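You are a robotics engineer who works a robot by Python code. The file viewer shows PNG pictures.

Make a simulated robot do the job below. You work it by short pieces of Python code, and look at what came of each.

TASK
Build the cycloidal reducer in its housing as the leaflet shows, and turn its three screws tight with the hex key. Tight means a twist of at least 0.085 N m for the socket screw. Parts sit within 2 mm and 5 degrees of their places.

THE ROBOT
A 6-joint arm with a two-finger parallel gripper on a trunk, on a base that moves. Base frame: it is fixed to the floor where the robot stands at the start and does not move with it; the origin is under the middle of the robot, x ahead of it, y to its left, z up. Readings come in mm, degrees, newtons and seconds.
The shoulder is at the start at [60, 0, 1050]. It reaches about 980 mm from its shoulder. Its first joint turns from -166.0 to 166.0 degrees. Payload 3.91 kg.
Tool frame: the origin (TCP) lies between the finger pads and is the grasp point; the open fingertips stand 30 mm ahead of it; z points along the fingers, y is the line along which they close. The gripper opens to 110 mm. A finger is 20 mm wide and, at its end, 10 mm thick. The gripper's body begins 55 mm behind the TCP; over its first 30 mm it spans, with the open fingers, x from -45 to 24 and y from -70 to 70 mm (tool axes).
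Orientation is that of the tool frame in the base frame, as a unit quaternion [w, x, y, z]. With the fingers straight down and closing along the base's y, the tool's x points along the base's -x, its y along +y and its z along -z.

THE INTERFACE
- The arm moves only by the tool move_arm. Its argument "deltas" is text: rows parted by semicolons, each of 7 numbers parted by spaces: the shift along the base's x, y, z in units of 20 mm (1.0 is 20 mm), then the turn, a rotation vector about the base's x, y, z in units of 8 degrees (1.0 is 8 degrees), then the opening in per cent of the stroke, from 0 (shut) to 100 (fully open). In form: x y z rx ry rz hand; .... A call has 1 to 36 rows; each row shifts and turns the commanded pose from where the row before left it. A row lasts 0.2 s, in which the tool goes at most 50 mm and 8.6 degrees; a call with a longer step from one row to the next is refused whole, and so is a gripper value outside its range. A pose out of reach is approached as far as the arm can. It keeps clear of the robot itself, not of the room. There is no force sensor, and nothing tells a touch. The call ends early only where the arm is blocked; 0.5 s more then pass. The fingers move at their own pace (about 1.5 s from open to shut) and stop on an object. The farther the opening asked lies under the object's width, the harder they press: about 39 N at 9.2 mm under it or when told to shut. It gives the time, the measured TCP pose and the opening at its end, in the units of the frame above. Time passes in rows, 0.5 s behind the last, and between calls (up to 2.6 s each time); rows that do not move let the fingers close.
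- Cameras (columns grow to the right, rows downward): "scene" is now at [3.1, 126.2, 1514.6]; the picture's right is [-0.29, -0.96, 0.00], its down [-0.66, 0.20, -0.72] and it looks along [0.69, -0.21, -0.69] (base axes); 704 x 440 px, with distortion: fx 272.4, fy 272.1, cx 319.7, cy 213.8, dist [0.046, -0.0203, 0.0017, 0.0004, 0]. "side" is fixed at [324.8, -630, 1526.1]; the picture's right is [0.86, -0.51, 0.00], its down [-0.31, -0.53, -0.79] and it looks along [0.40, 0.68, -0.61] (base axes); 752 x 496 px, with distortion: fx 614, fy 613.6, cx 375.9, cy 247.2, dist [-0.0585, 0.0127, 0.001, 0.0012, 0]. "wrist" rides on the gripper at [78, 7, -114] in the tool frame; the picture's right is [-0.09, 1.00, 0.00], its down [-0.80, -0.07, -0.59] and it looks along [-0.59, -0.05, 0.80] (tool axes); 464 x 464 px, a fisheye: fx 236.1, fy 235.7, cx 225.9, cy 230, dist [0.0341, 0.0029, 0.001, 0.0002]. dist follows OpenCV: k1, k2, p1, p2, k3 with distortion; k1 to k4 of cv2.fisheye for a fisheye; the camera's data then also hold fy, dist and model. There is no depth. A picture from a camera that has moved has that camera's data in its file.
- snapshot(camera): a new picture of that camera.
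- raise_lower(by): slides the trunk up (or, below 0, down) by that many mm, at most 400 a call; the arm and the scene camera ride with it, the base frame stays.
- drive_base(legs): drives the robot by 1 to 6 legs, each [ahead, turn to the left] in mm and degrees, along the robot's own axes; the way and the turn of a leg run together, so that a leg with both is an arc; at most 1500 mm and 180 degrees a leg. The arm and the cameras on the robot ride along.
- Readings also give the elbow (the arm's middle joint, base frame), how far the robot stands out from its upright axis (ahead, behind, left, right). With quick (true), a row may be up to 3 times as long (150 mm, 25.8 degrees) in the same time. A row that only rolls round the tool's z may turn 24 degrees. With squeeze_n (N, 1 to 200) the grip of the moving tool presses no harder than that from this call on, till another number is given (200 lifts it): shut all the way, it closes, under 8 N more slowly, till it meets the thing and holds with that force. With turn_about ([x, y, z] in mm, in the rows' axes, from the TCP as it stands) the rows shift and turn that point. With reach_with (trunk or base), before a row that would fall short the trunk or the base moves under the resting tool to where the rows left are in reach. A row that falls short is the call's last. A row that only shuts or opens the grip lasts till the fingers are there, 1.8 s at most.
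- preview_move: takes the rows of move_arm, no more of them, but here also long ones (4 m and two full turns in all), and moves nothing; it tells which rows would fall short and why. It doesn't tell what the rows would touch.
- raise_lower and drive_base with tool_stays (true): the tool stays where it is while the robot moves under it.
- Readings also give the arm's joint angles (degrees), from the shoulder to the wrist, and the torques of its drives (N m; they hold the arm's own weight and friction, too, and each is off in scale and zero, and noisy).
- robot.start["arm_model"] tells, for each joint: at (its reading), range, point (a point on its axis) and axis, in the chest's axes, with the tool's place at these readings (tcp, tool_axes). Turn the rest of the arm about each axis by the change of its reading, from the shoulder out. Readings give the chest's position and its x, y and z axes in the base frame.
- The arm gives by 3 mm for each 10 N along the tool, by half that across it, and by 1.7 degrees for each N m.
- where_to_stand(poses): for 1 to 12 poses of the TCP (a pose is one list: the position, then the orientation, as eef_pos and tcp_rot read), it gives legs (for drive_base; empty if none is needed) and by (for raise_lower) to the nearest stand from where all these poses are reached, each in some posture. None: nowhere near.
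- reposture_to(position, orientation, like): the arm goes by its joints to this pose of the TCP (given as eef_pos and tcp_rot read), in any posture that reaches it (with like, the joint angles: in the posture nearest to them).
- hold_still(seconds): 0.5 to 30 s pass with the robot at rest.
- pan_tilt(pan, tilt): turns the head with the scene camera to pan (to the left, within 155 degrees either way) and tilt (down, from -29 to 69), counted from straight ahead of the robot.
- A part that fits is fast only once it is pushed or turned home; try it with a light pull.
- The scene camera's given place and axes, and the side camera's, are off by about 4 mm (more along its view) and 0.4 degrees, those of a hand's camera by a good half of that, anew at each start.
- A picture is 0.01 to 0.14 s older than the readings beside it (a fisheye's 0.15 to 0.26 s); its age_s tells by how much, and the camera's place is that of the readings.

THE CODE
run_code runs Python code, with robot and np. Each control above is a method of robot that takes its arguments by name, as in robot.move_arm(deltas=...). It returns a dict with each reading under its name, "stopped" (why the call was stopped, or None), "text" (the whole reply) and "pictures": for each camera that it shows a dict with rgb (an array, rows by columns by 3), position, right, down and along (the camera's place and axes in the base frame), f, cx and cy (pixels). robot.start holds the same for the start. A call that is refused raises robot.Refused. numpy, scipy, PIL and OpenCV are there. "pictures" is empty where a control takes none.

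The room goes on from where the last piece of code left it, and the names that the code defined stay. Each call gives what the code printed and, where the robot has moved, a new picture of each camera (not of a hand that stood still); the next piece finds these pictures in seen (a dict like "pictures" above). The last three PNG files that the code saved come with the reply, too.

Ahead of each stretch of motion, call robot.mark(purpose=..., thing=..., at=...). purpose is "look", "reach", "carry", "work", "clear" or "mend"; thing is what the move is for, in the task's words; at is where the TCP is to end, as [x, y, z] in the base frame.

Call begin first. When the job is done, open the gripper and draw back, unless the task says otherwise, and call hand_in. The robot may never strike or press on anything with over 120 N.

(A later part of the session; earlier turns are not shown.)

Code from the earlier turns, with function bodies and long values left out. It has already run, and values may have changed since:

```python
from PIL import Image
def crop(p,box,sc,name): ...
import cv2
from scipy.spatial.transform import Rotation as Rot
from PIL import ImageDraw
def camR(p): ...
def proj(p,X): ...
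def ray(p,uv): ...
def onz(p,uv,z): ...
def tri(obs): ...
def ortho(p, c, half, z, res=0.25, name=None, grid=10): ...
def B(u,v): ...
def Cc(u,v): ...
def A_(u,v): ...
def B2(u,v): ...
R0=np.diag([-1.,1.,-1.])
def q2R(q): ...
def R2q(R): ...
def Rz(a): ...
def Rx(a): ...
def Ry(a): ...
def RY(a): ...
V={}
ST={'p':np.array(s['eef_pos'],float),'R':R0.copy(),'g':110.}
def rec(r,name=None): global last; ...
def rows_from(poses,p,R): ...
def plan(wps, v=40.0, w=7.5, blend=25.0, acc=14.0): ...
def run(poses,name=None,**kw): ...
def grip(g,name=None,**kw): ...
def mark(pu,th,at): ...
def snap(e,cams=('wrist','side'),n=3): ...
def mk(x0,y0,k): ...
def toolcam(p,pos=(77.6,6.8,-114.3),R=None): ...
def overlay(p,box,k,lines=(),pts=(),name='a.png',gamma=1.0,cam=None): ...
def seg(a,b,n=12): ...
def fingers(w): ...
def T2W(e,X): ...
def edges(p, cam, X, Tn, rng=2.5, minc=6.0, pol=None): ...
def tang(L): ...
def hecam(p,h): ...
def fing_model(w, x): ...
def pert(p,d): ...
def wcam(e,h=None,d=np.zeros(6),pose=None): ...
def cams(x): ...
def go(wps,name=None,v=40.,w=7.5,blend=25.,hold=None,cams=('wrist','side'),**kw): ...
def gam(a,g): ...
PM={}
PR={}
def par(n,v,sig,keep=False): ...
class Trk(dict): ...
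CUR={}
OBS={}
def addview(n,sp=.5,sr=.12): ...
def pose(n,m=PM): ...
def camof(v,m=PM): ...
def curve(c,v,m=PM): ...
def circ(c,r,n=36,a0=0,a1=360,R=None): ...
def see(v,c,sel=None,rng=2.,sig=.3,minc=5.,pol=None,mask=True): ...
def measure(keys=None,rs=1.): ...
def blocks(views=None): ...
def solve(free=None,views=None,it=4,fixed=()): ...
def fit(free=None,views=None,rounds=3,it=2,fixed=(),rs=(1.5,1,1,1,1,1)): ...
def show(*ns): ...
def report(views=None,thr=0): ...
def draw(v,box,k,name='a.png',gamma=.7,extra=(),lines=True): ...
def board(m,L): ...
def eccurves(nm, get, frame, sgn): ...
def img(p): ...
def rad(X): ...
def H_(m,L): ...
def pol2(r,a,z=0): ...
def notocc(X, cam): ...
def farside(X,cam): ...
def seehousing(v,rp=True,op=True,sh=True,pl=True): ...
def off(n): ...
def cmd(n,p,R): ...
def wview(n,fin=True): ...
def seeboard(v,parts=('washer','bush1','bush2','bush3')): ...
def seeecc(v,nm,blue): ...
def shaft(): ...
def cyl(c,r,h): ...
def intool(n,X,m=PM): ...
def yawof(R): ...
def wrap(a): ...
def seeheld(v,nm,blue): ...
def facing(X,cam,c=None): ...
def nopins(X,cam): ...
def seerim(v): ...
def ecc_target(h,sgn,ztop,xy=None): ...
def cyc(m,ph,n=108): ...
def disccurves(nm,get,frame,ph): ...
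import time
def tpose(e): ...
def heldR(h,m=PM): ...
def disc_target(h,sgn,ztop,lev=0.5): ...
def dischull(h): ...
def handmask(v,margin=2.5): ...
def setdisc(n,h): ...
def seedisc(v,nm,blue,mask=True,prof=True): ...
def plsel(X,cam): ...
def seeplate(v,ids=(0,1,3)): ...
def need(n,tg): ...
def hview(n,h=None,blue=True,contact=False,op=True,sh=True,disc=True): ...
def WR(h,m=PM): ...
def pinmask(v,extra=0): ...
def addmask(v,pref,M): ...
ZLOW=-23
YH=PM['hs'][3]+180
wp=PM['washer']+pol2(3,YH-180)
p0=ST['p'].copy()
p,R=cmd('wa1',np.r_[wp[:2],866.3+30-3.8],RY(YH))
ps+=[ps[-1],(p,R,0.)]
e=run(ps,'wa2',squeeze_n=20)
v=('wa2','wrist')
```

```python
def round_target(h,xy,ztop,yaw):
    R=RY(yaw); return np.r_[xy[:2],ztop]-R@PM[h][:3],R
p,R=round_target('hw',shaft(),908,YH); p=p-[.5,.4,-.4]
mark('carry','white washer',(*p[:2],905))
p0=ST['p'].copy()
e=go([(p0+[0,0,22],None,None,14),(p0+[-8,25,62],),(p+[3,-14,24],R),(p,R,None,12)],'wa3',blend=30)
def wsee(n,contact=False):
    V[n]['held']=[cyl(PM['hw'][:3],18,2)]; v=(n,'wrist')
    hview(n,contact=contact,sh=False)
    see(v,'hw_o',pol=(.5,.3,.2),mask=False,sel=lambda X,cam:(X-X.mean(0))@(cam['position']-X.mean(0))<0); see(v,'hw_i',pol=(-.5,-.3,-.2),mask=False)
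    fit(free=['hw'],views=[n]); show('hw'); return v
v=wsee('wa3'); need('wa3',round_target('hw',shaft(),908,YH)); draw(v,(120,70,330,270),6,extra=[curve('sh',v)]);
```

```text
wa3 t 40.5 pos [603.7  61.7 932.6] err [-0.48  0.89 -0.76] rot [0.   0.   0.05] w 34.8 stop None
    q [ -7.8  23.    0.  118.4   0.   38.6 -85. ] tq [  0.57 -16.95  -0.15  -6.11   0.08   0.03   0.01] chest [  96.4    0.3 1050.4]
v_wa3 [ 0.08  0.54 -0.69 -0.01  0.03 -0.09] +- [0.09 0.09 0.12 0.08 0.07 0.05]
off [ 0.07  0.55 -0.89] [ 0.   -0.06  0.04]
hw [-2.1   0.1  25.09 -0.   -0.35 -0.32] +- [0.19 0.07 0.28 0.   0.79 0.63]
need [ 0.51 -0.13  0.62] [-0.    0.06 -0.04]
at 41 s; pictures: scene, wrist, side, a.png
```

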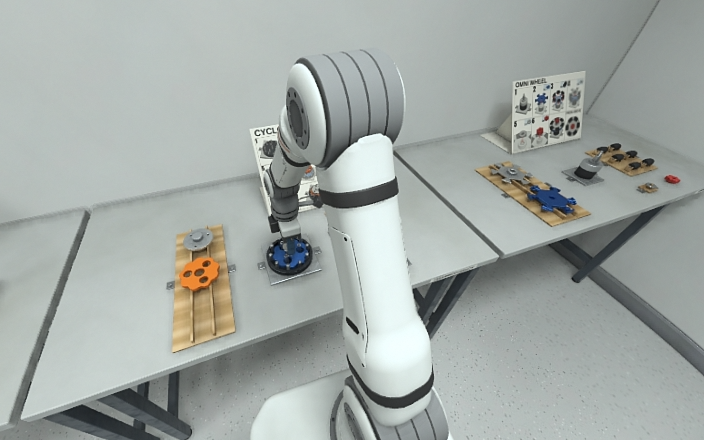

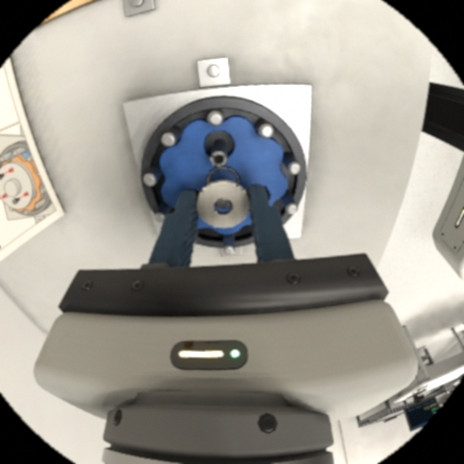

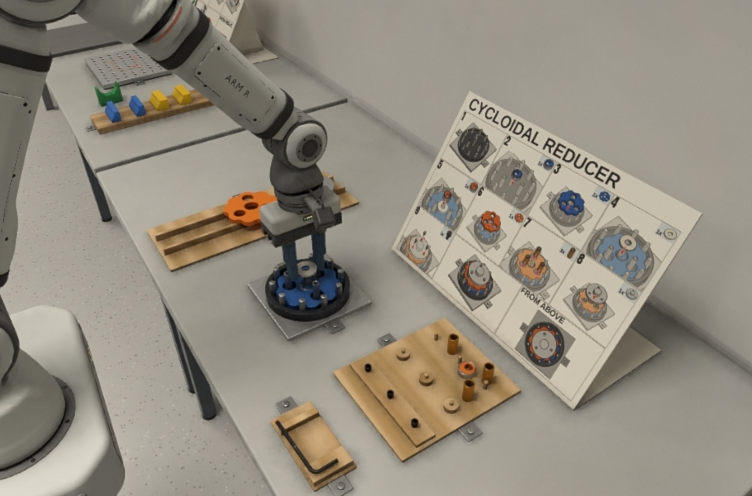

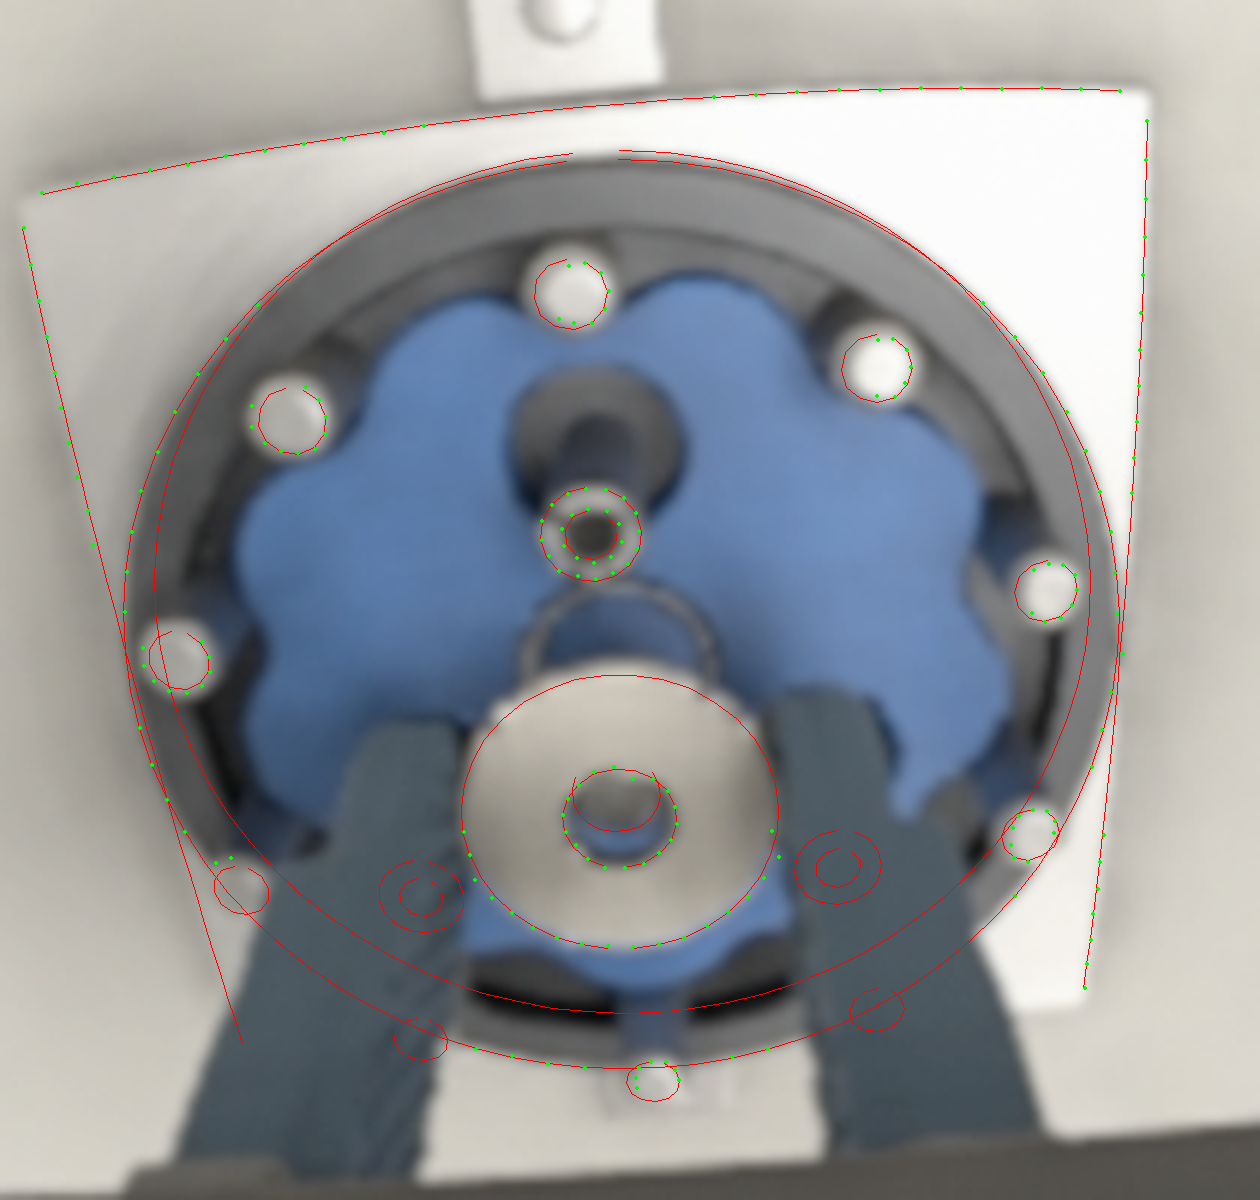

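```python
p,R=cmd('wa3',*round_target('hw',shaft(),897,YH))
e=go([(p+[0,0,9],R,None,3),(p,R)],'wa4',v=4,blend=0)
v=wsee('wa4',True); need('wa4',round_target('hw',shaft(),897,YH)); draw(v,(165,140,285,260),10,extra=[curve('sh',v)]);
```

```text
wa4 t 41.6 pos [605.3  61.5 922.7] err [ 0.61  0.82 -0.28] rot [ 0.   -0.06  0.1 ] w 34.8 stop None
    q [ -7.8  24.1   0.  118.5   0.   37.4 -84.9] tq [ -0.13 -16.71  -0.29  -6.11  -0.01  -0.18   0.05] chest [  96.5    0.3 1050.3]
v_wa4 [ 0.04  0.31  0.44  0.02 -0.06 -0.06] +- [0.08 0.08 0.12 0.08 0.07 0.05]
off [0.27 0.53 0.42] [ 0.11 -0.17  0.06]
hw [-1.92 -0.15 25.02 -0.    0.19 -2.17] +- [0.19 0.09 0.28 0.   0.88 0.62]
need [-0.46  0.19 -1.38] [-0.11  0.12 -0.02]
at 42 s; pictures: scene, wrist, side, a.png
```

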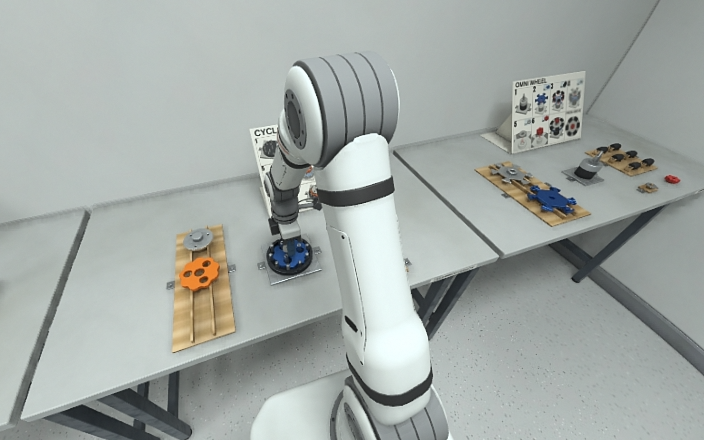

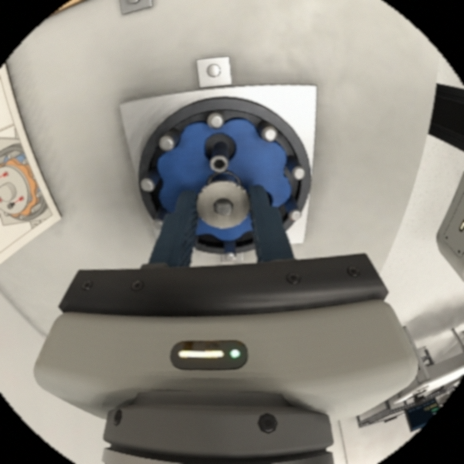

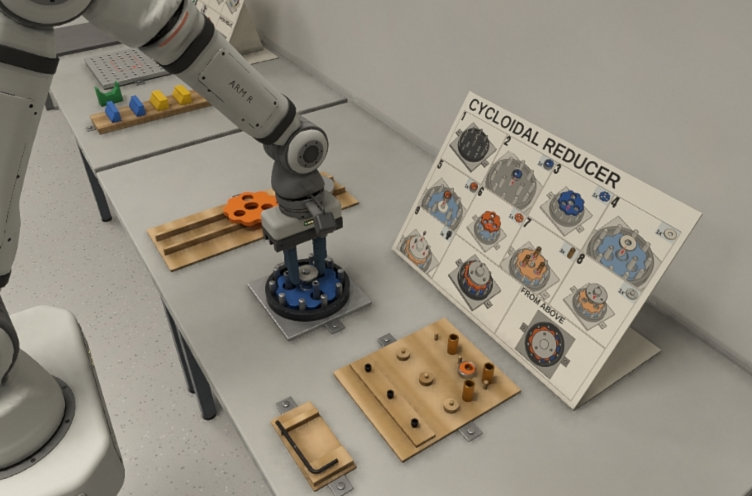

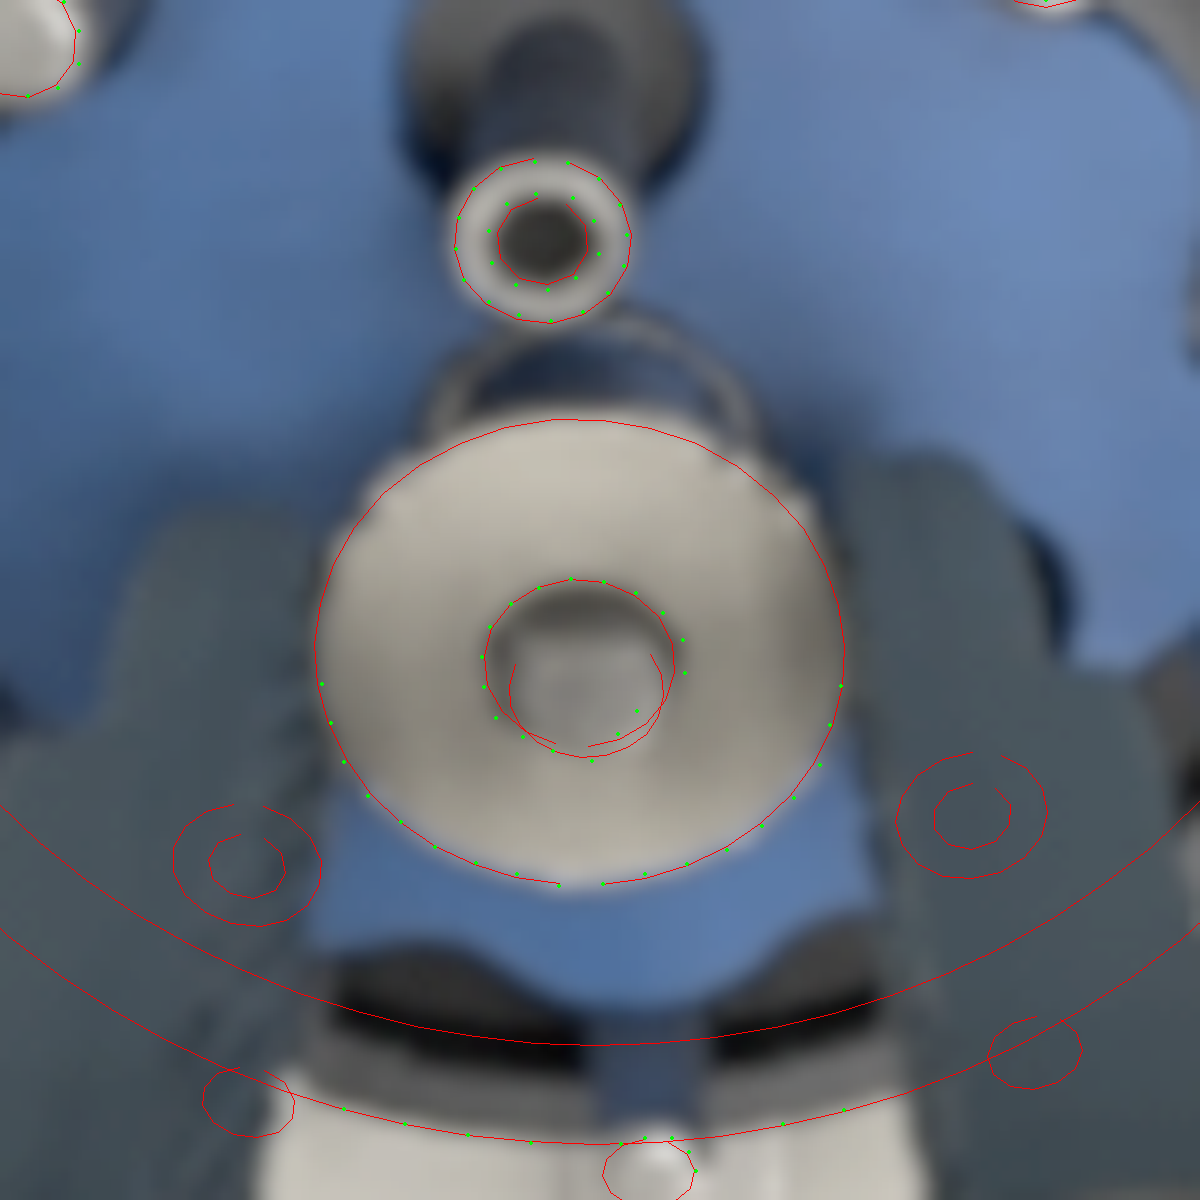

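```python
p=ST['p']+[-.2,0,0]; p[2]=904.9
ps=plan([(p,)],v=7); ps+=[ps[-1]]
run(ps)
mark('clear','white washer',p+[0,0,40])
e=run([(p,ST['R'],42.)],'wa5'); e['pics']={}; snap(e)
oe=PM['oecc']
mark('reach','orange eccentric',(*oe[:2],886))
e=go([(p+[0,0,42],None,42,22),(p+[20,-50,58],None,34),(np.r_[oe[:2],955],RY(78)),(np.r_[oe[:2],922],None,None,20)],'oe1',blend=22)
par('eco',[11,6.1,3,4.4],[1,.5,.15,1])
def eccurves2(nm,get,frame):
    def wr_(f):
        if frame=='w': return lambda m:(lambda c,R:f(m)@R.T+c)(*get(m))
        return lambda m,e:(lambda c,R:f(m)@R.T+c)(*get(m))
    CUR[nm+'_o']=(wr_(lambda m:circ((0,0,0),m['eco'][0])),frame)
    CUR[nm+'_h']=(wr_(lambda m:circ((m['eco'][2],0,0),m['eco'][1],20,62,298)),frame)
    CUR[nm+'_f']=(wr_(lambda m:seg((m['eco'][2]+m['eco'][3],-3,0),(m['eco'][2]+m['eco'][3],3,0),8)),frame)
eccurves2('oecc',lambda m:(m['oecc'][:3],Rz(m['oecc'][3])),'w')
wview('oe1'); v=('oe1','wrist'); seeboard(v,('bush1','bush2','bush3')); fit(free=['v_oe1'],views=['oe1']); print(off('oe1'))
seeecc(v,'oecc',0); fit(free=['oecc','eco'],rounds=4); show('oecc','eco')
draw(v,(175,135,275,235),12); draw(('oe1','side'),(250,230,370,335),10,'c.png',lines=False,extra=[H_(PM,circ((0,0,-21.5),18))]);
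```

```text
None t 42.5 pos [603.4  60.8 904.6] err [-1.09  0.12 -0.3 ] rot [ 0.   -0.06  0.1 ] w 34.8 stop None
    q [ -7.8  25.9   0.  119.2   0.   34.8 -85. ] tq [  0.04 -17.59  -0.16  -5.07  -0.12  -0.07   0.07] chest [  96.7    0.3 1050.4]
wa5 t 43.3 pos [604.3  61.6 906. ] err [-0.19  0.92  1.1 ] rot [ 0.   -0.06  0.1 ] w 41.6 stop None
    q [ -7.8  25.9   0.  119.3   0.   34.8 -84.9] tq [ -0.1  -16.54  -0.18  -5.47   0.04  -0.02   0.06] chest [  96.6    0.3 1050.3]
oe1 t 46.2 pos [ 724.  -198.2  920.9] err [-0.77  2.14 -1.1 ] rot [0.18 0.14 0.07] w 33.3 stop None
    q [ 19.3  40.7   0.   87.9   0.3  51.6 -97.6] tq [ -0.32 -23.51  -0.25  -6.91  -0.06  -0.09   0.1 ] chest [  96.5    0.4 1050.3]
(array([ 0.27,  0.66, -0.17]), array([0.3 , 0.11, 0.19]))
oecc [ 724.   -201.49  864.27    0.25] +- [0.05 0.04 0.1  0.72]
eco [10.6   6.23  2.96  4.19] +- [0.03 0.03 0.06 0.06]
at 46 s; pictures: scene, wrist, side, a.png, c.png
```

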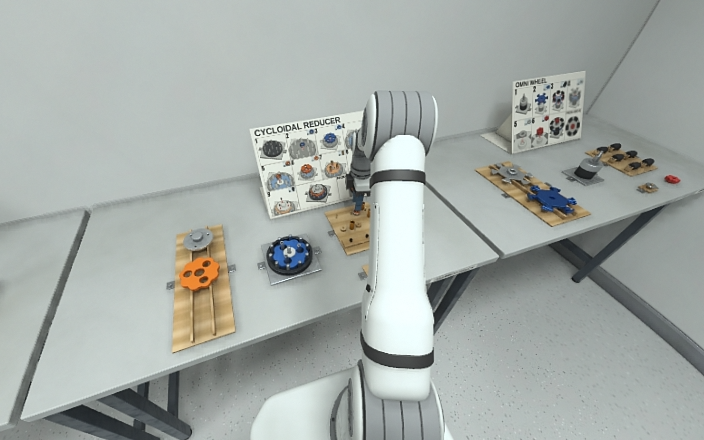

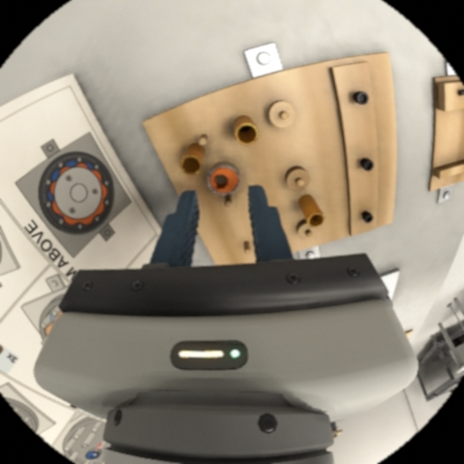

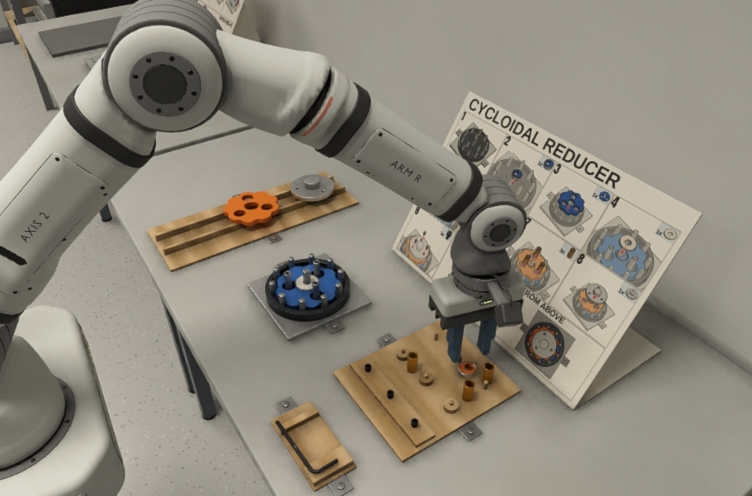

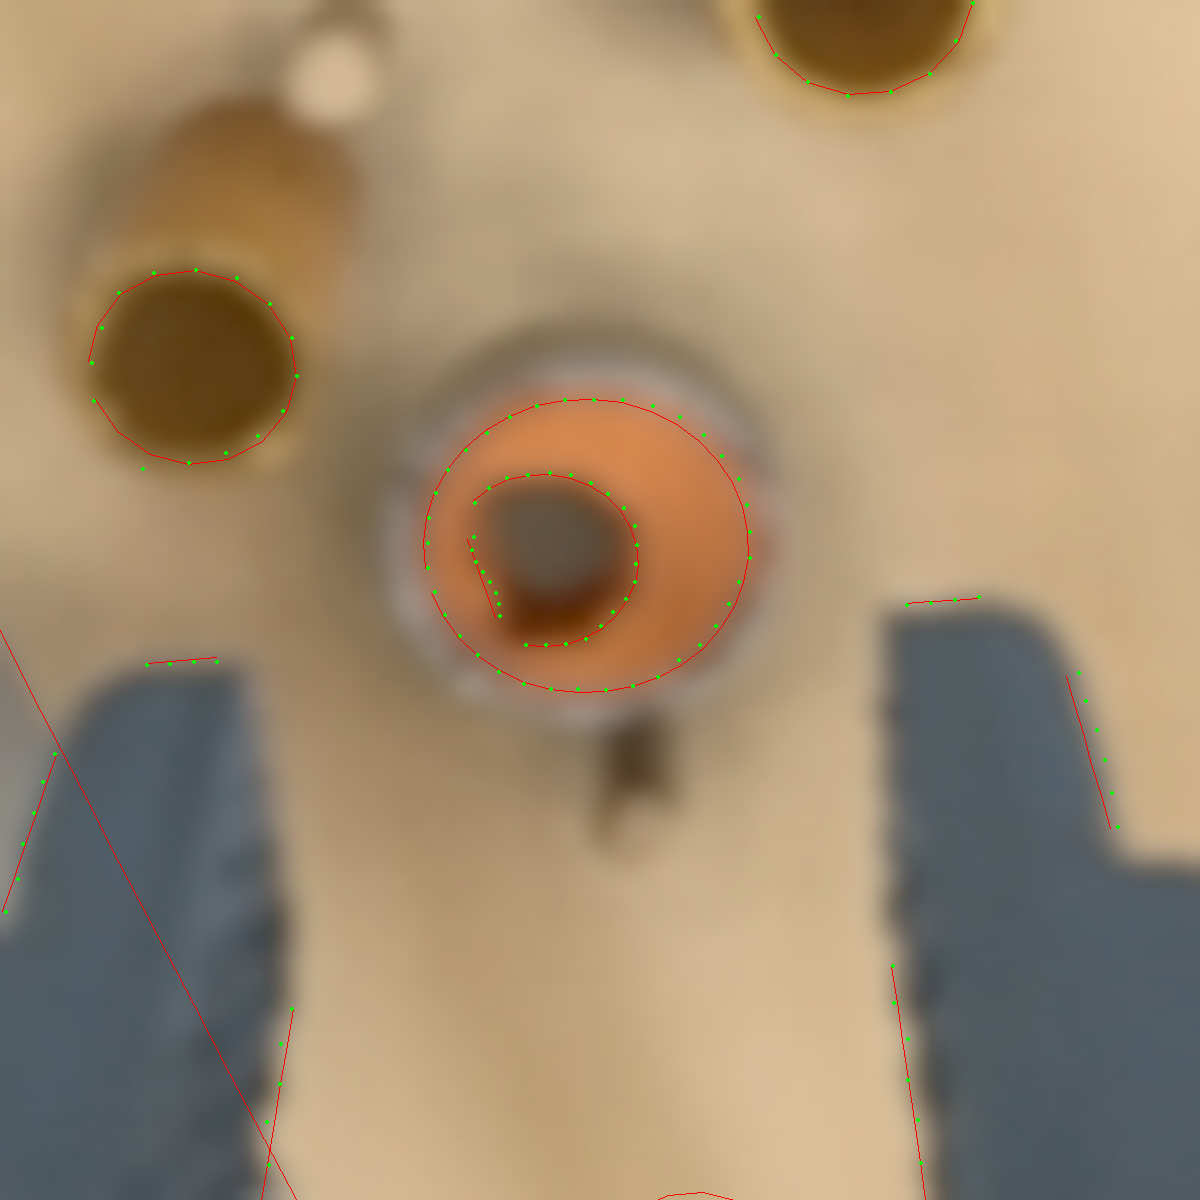

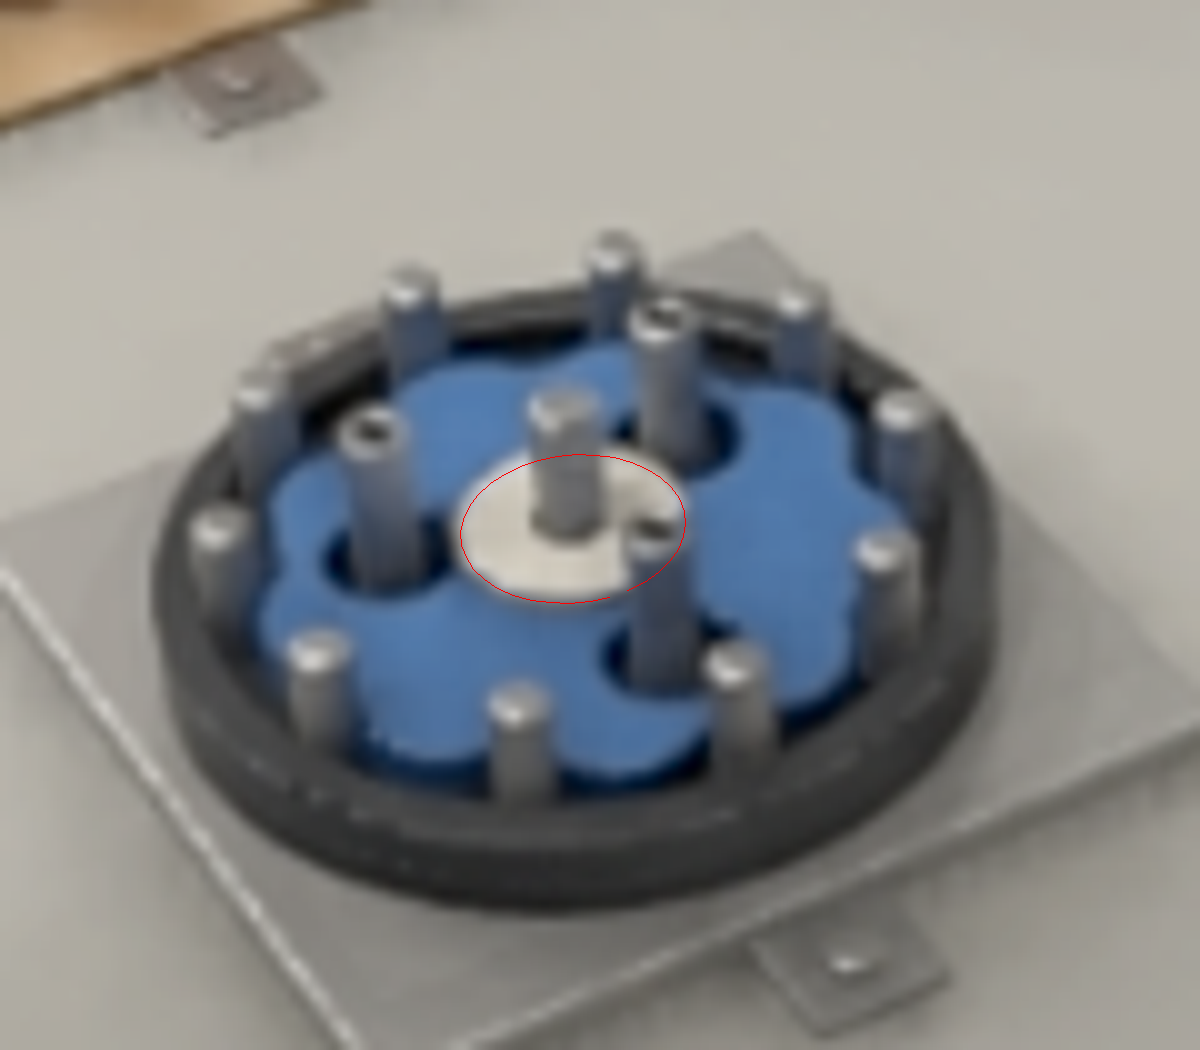

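```python
ims=[]
for n in ('wa3','wa4','wa5','oe1'):
    im=Image.fromarray(V[n]['pics']['side']['rgb']).crop((380,315,510,425)).resize((650,550),Image.BICUBIC); ImageDraw.Draw(im).text((5,5),n,fill='red'); ims.append(np.array(im))
Image.fromarray(np.vstack([np.hstack(ims[:2]),np.hstack(ims[2:])])).save('a.png')
v=('oe1','wrist'); draw(v,(260,160,350,250),12,'b.png',lines=False)
cm=camof(v); cs=camof(('oe1','side'))
print(tri([(cm,(316.5,219.5)),(cs,(412.5,354.5))]))
```

```text
(array([ 660.08, -159.13,  886.42]), [array([0.08, 0.42]), array([0.09, 0.23])])
at 46 s; pictures: a.png, b.png
```

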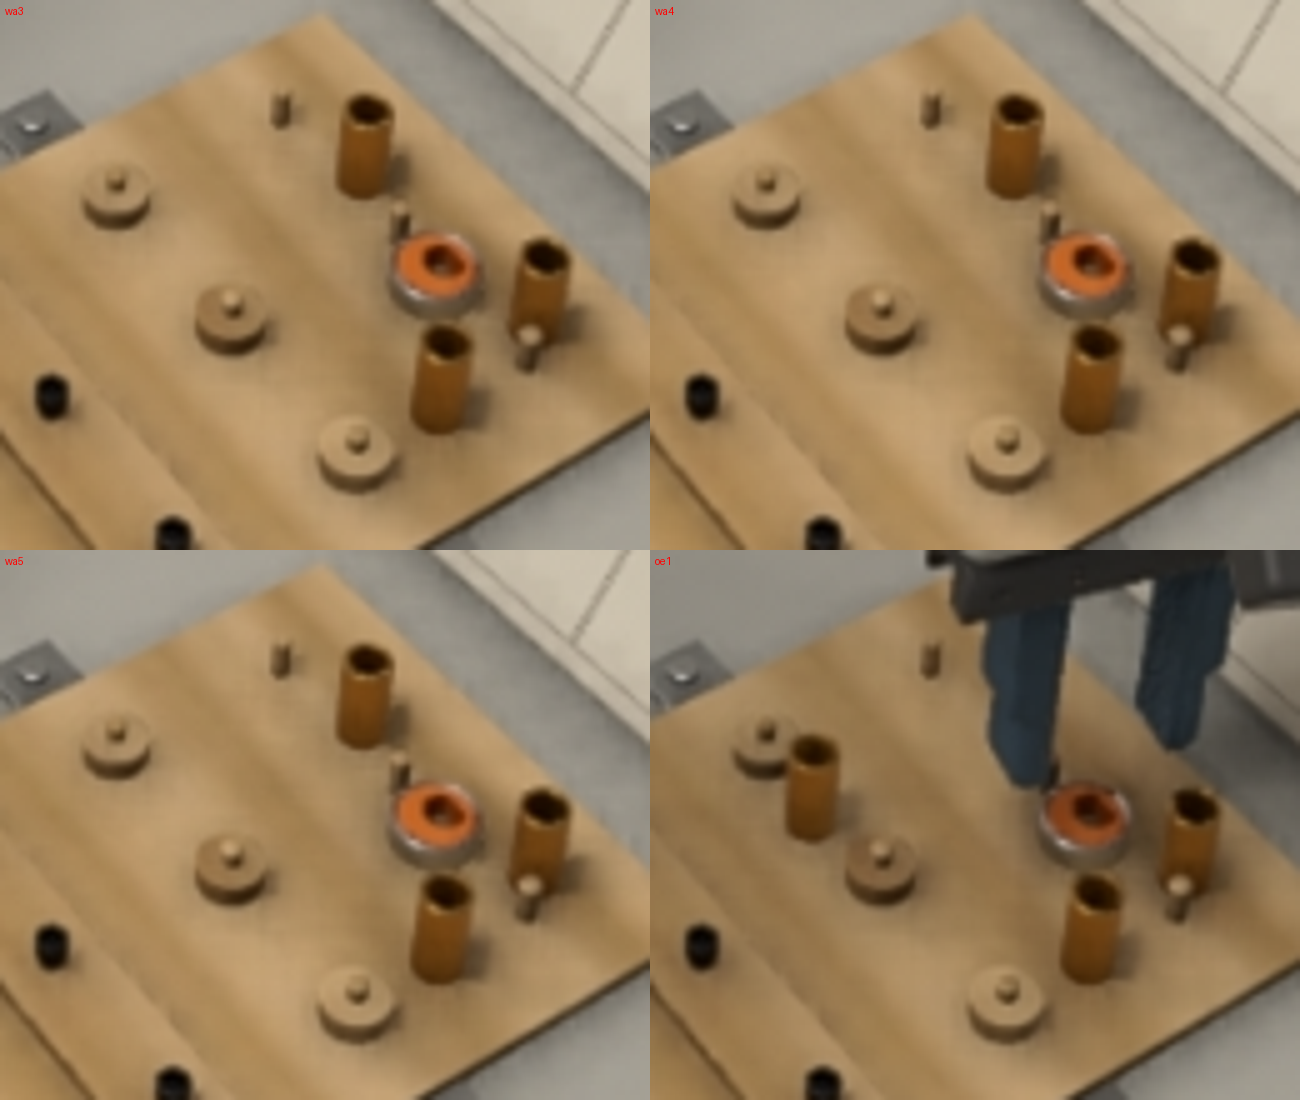

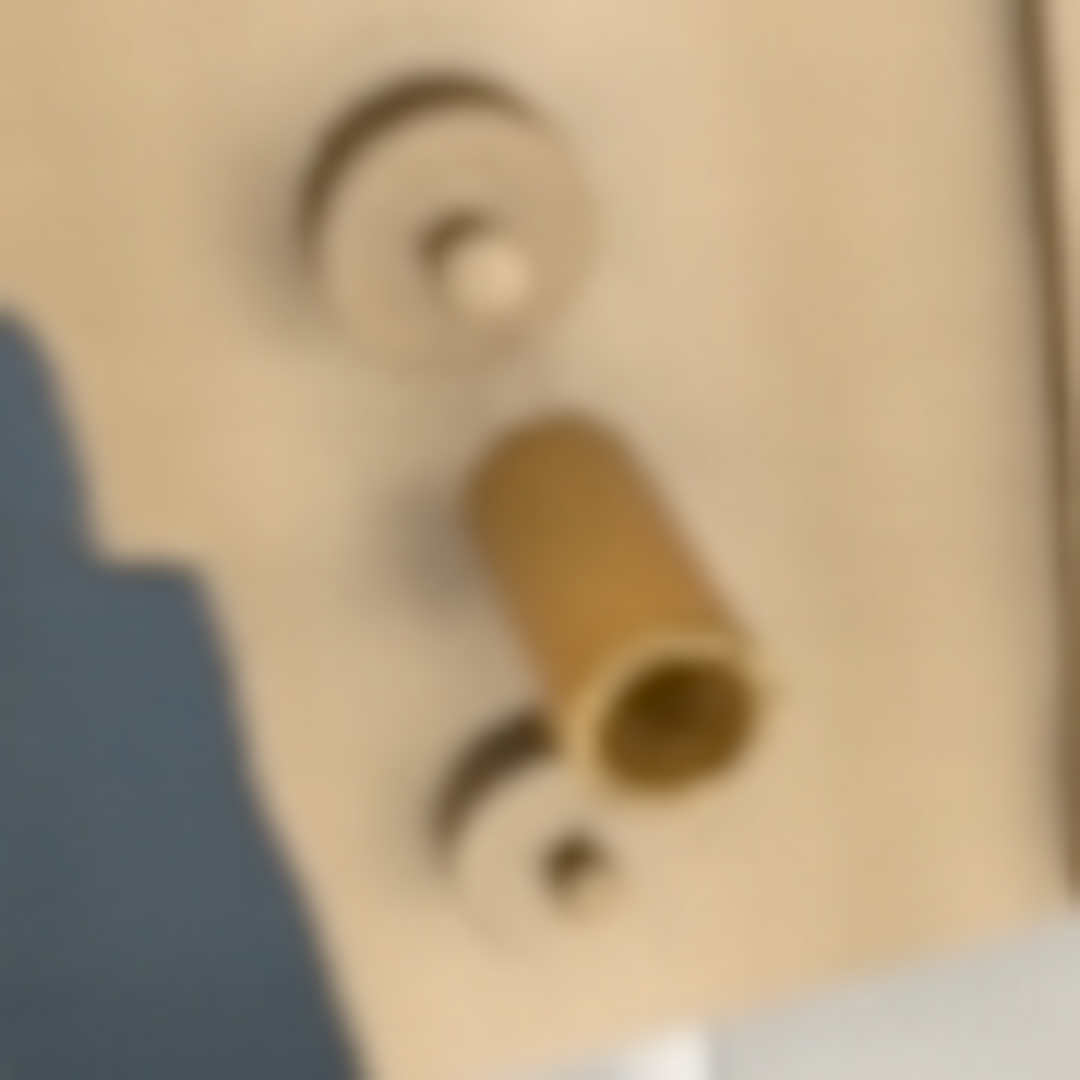

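```python
v=('oe1','wrist'); del OBS[(v,'bush1')]
par('bush4',[660,-159,885],3); CUR['bush4']=(lambda m:circ(m['bush4'],m['bur'][0],16),'w')
for vv in (v,('oe1','side')): see(vv,'bush4',pol=(-.7,-.3,0),minc=3,sig=.4,rng=1.5)
def purge(pref,keepviews=()):
    for k in list(OBS):
        if k[1].startswith(pref) and k[0][0] not in keepviews: del OBS[k]
purge('hbd'); purge('hw_')
t0=time.time(); ns=fit(rounds=2,rs=(1,1)); print(time.time()-t0)
show('oecc','eco','ec','becc','board','washer','bush2','bush3','bush4','bur','hs','hd','he','sd','ple','bdp','od')
ims=[]
for n in ('be1','be2','wa1','oe1'):
    vv=(n,'wrist'); c=proj(camof(vv),PM['oecc'][:3])[0].round().astype(int); ims.append(np.array(draw(vv,(c[0]-25,c[1]-25,c[0]+25,c[1]+25),12,None,extra=[(circ(PM['oecc'][:3]-[0,0,z],12.6),'yellow') for z in (0,PM['oecc'][2]-PM['board'][2])])))
Image.fromarray(np.vstack([np.hstack(ims[:2]),np.hstack(ims[2:])])).save('a.png')
vv=('start','side'); c=proj(camof(vv),PM['oecc'][:3])[0].round().astype(int);draw(vv,(c[0]-25,c[1]-25,c[0]+25,c[1]+25),20,'b.png',extra=[(circ(PM['oecc'][:3]-[0,0,z],12.6),'yellow') for z in (0,PM['oecc'][2]-PM['board'][2])]);
```

```text
26.376352071762085
oecc [ 723.54 -201.72  864.83    0.25] +- [0.23 0.21 0.36 0.72]
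eco [10.57  6.22  2.95  4.17] +- [0.03 0.03 0.06 0.06]
ec [11.85  6.17  2.59  4.42] +- [0.03 0.03 0.07 0.07]
becc [ 663.17 -132.69  873.    -88.77] +- [0.17 0.19 0.33 1.05]
board [ 665.75 -184.73  855.01    2.66] +- [0.2  0.19 0.34 0.05]
washer [ 665.84 -184.89  866.78] +- [0.19 0.19 0.34]
bush2 [ 738.16 -228.03  885.48] +- [0.26 0.22 0.37]
bush3 [ 697.2  -237.85  885.42] +- [0.22 0.21 0.35]
bush4 [ 660.07 -158.26  885.84] +- [0.22 0.37 0.49]
bur [5.8] +- [0.02]
hs [604.45  62.82 898.11 -87.33] +- [0.14 0.27 0.38 0.05]
hd [ 30.18  55.08  -8.13   4.41 -40.63  74.  ] +- [0.07 0.12 0.09 0.13 0.35 2.  ]
he [ 1.11  2.49  2.09  0.1   0.02 -0.11] +- [0.14 0.11 0.24 0.03 0.04 0.04]
sd [-2.75  2.32 -0.3  -0.24  0.1  -0.  ] +- [1.36 0.83 1.29 0.07 0.07 0.06]
ple [73.95 73.92 74.6  73.66] +- [0.16 0.18 1.   0.16]
bdp [604.49  59.64 874.39 -87.25  -0.12  -0.22] +- [0.15 0.24 0.41 0.13 0.22 0.24]
od [607.68 312.62 878.35 202.64] +- [0.36 0.41 0.43 0.33]
at 46 s; pictures: a.png, b.png
```

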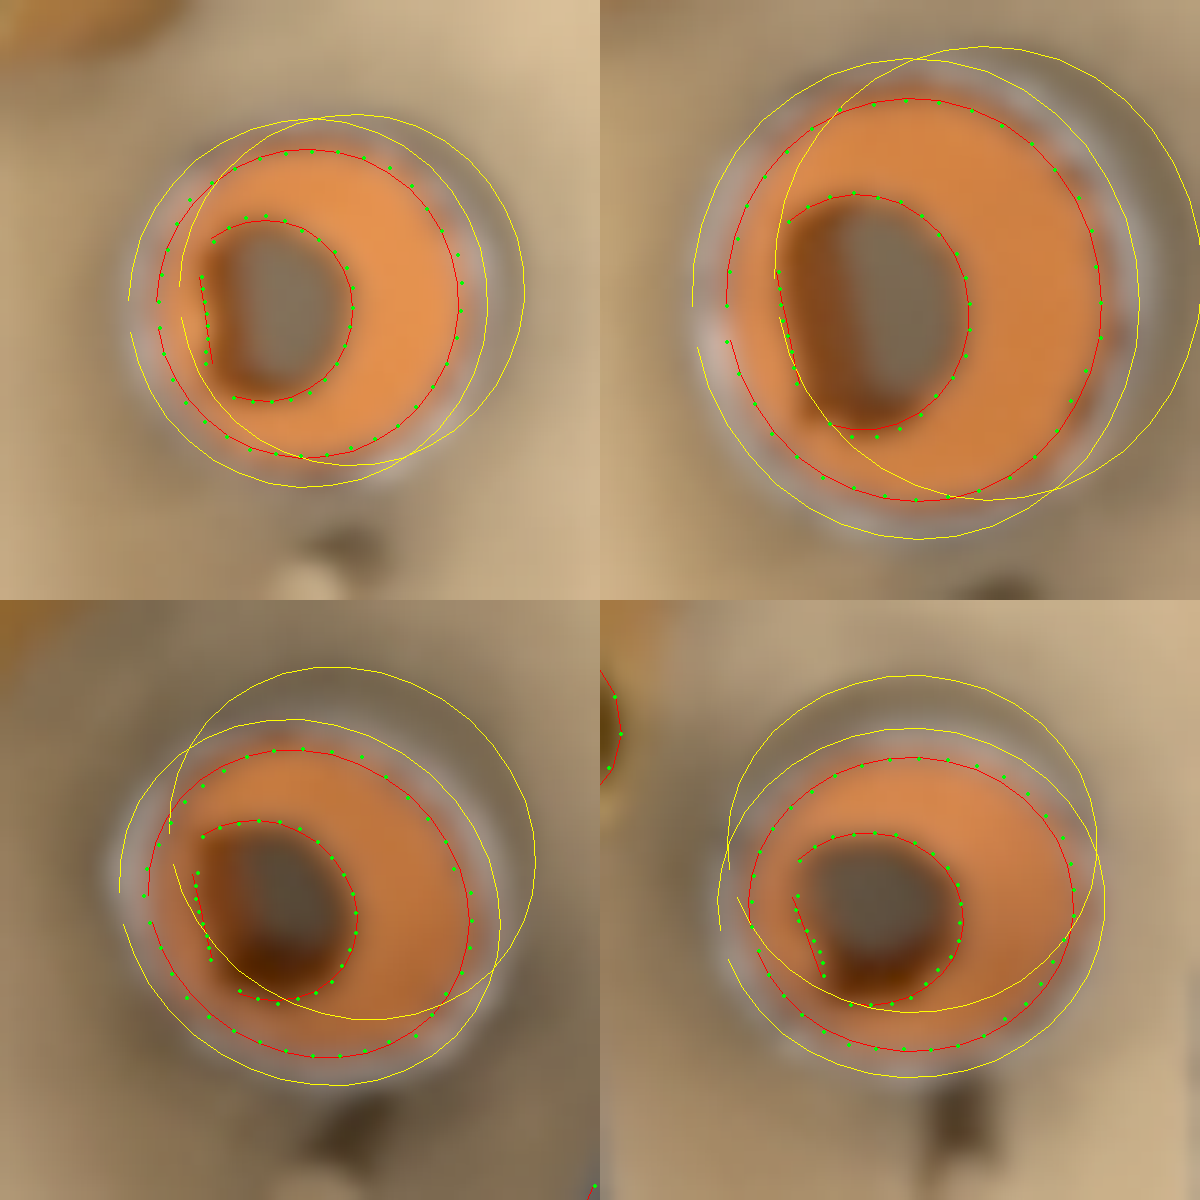

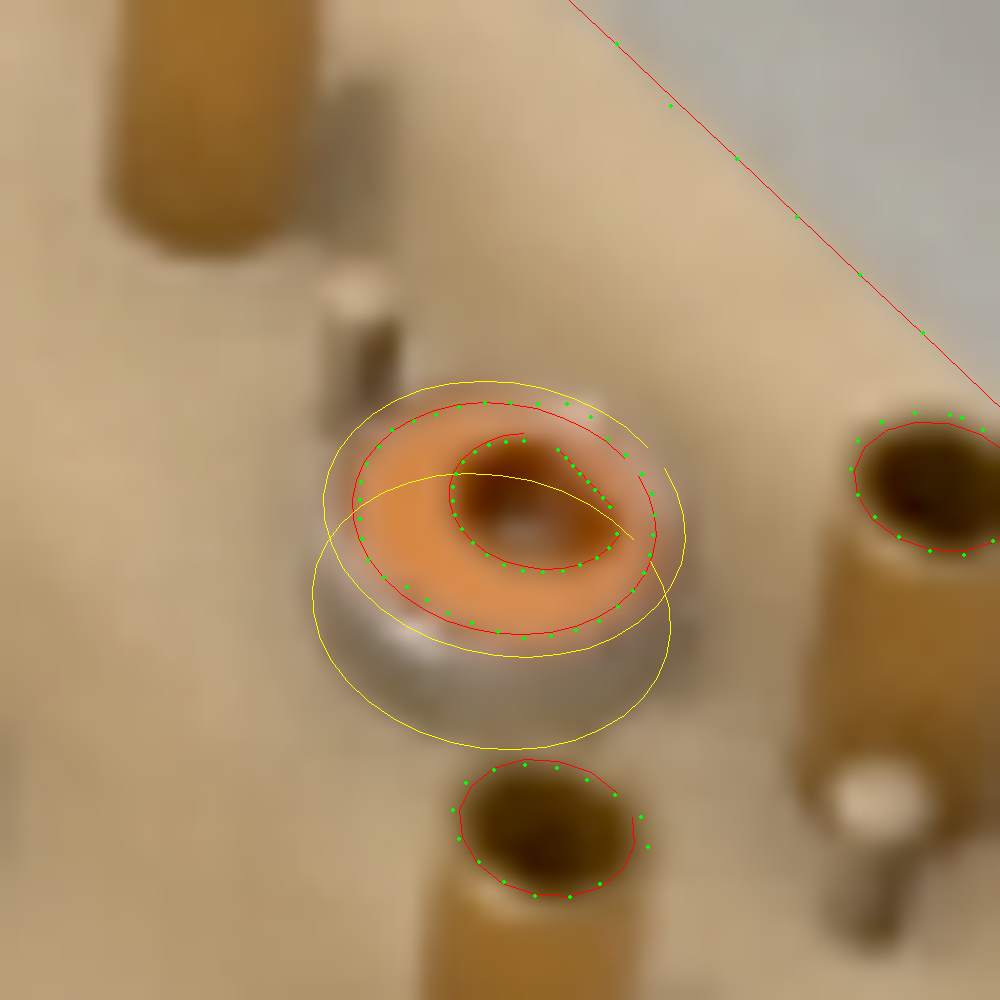

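```python
oe=PM['oecc']
p,R=cmd('oe1',np.r_[oe[:2],887.6],RY(90.2))
ps=plan([(p+[0,0,14],R),(p,R,None,8)],v=12,blend=4); ps+=[ps[-1]]
e=run(ps+[ps[-1]],'oe2'); e['pics']={}; snap(e)
wview('oe2'); v=('oe2','wrist'); seeboard(v,('bush2','bush3')); seeecc(v,'oecc',0)
fit(free=['v_oe2'],views=['oe2']); print(off('oe2'),intool('oe2',PM['oecc'][:3]))
e=grip(0,'oe3',squeeze_n=22); e['pics']={}; snap(e)
wview('oe3'); v=('oe3','wrist'); seeboard(v,('bush2','bush3')); fit(free=['v_oe3'],views=['oe3'])
c0=intool('oe3',PM['oecc'][:3]); par('ho',np.r_[c0,PM['oecc'][3]-yawof(pose('oe3')[1])],[.5,1,.25,2.]); print(PM['ho'])
eccurves2('ho',lambda m:(m['ho'][:3],R0.T@Rz(m['ho'][3])),'t')
seeheld(v,'ho',0); fit(free=['ho'],views=['oe3']); show('ho')
draw(v,(165,150,285,260),10);
```

```text
oe2 t 47.5 pos [ 723.1 -200.2  886.3] err [-0.47  2.15 -1.23] rot [-0.09  0.17 -0.2 ] w 33.3 stop None
    q [  19.4   43.4    0.    89.    -0.4   47.6 -109. ] tq [ -0.14 -23.71  -0.2   -6.77  -0.02  -0.07   0.09] chest [  96.6    0.4 1050.4]
(array([-0.4 ,  0.86, -0.18]), array([ 0.06,  0.18, -0.14])) [ 0.13 -0.4  22.52]
oe3 t 48.8 pos [ 723.5 -201.3  888.4] err [-0.07  1.05  0.87] rot [-0.09  0.17 -0.2 ] w 24.5 stop None
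    q [  19.4   43.5    0.    88.8   -0.4   47.7 -109.1] tq [  0.31 -23.95  -0.13  -7.23   0.08   0.1   -0.02] chest [  96.6    0.2 1050.3]
[  0.44   0.46  22.69 -89.67]
ho [  0.32   0.35  22.74 -87.7 ] +- [0.15 0.06 0.23 1.41]
at 49 s; pictures: scene, wrist, side, a.png
```

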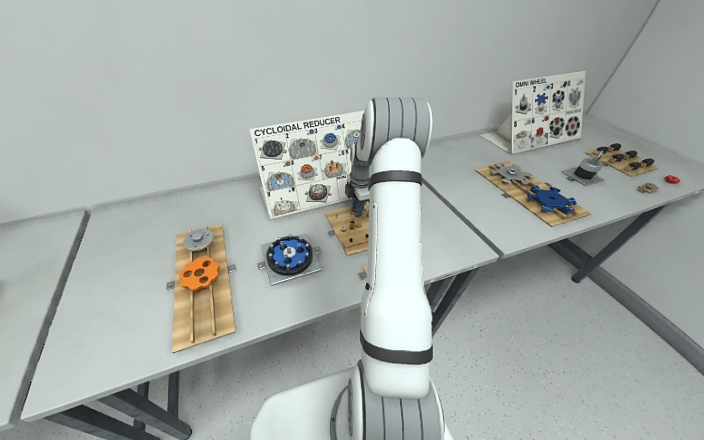

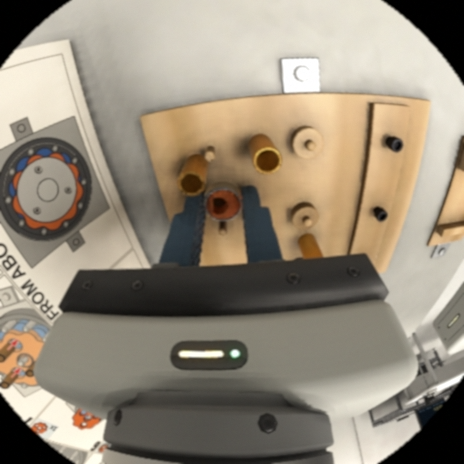

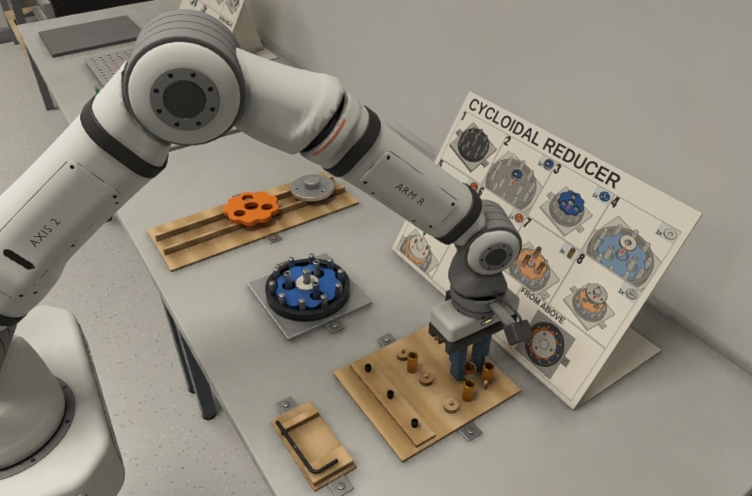

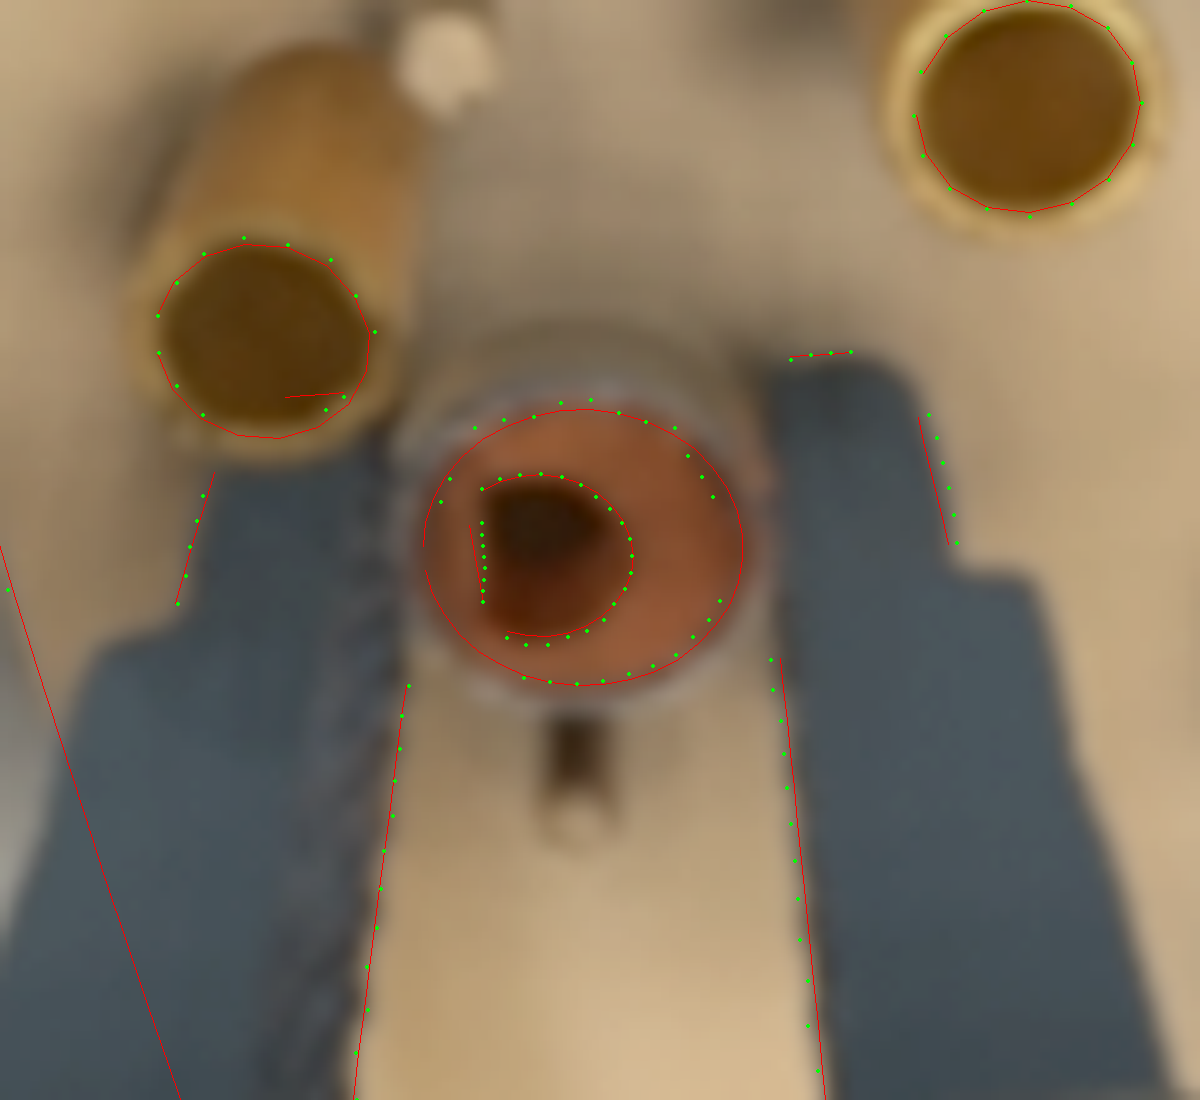

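```python
PR['ho'][1][3]=.8; PM['ho'][3]=-89.5
def ecc_target2(ztop):
    hb=PM['ho']; R=RY(PM['hs'][3]-hb[3]); hole=hb[:3]+R0.T@Rz(hb[3])@np.array([PM['eco'][2],0,0])
    return np.r_[shaft(),ztop]-R@hole,R
p,R=ecc_target2(917); p=p-[.2,.5,-.5]
mark('carry','orange eccentric',(*p[:2],908))
p0=ST['p'].copy()
e=go([(p0+[0,0,45],None,None,20),(p0+[-15,30,75],RY(78)),(p+[6,-16,24],RY(7)),(p,R,None,12)],'oe4',blend=25)
def seeplate(v,ids=(0,1,2,3)):
    cam=camof(v)
    for i in ids:
        o=Rz(PM['hs'][3]+90*i)[:,0]; u=cam['position']-PM['hs'][:3]; 
        if o@u/np.linalg.norm(u[:2])>-.8: see(v,'pl%d'%i,sel=plsel,sig=.4 if i!=2 else .8,minc=4,pol=(.33,.33,.33),rng=2)
PM['ple'][2]=73.9; PR['ple']=(np.full(4,73.9),np.full(4,.3))
def osee(n,contact=False):
    V[n]['held']=[cyl(PM['ho'][:3],13,10)]; v=hview(n,contact=contact,sh=False); seeheld(v,'ho',0); fit(free=['ho'],views=[n]); show('ho'); return v
v=osee('oe4'); need('oe4',ecc_target2(917)); draw(v,(110,70,340,270),5.5,extra=[curve('sh',v)]);
```

```text
oe4 t 52.6 pos [604.9  66.7 941.4] err [0.46 1.76 1.16] rot [ 0.35 -0.22 -0.11] w 24.5 stop None
    q [ -8.4  22.2   0.  118.    0.3  39.5   5.9] tq [  0.42 -16.41  -0.18  -6.45   0.06   0.1    0.01] chest [  96.7    0.4 1050.3]
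v_oe4 [ 0.1   0.05  0.42 -0.02 -0.04 -0.08] +- [0.1  0.09 0.14 0.07 0.08 0.05]
off [0.24 0.66 0.94] [ 0.27 -0.31 -0.11]
ho [  0.59  -0.13  22.65 -89.11] +- [0.15 0.06 0.23 0.76]
need [ 0.21  0.33 -1.54] [-0.27  0.31 -0.27]
at 53 s; pictures: scene, wrist, side, a.png
```

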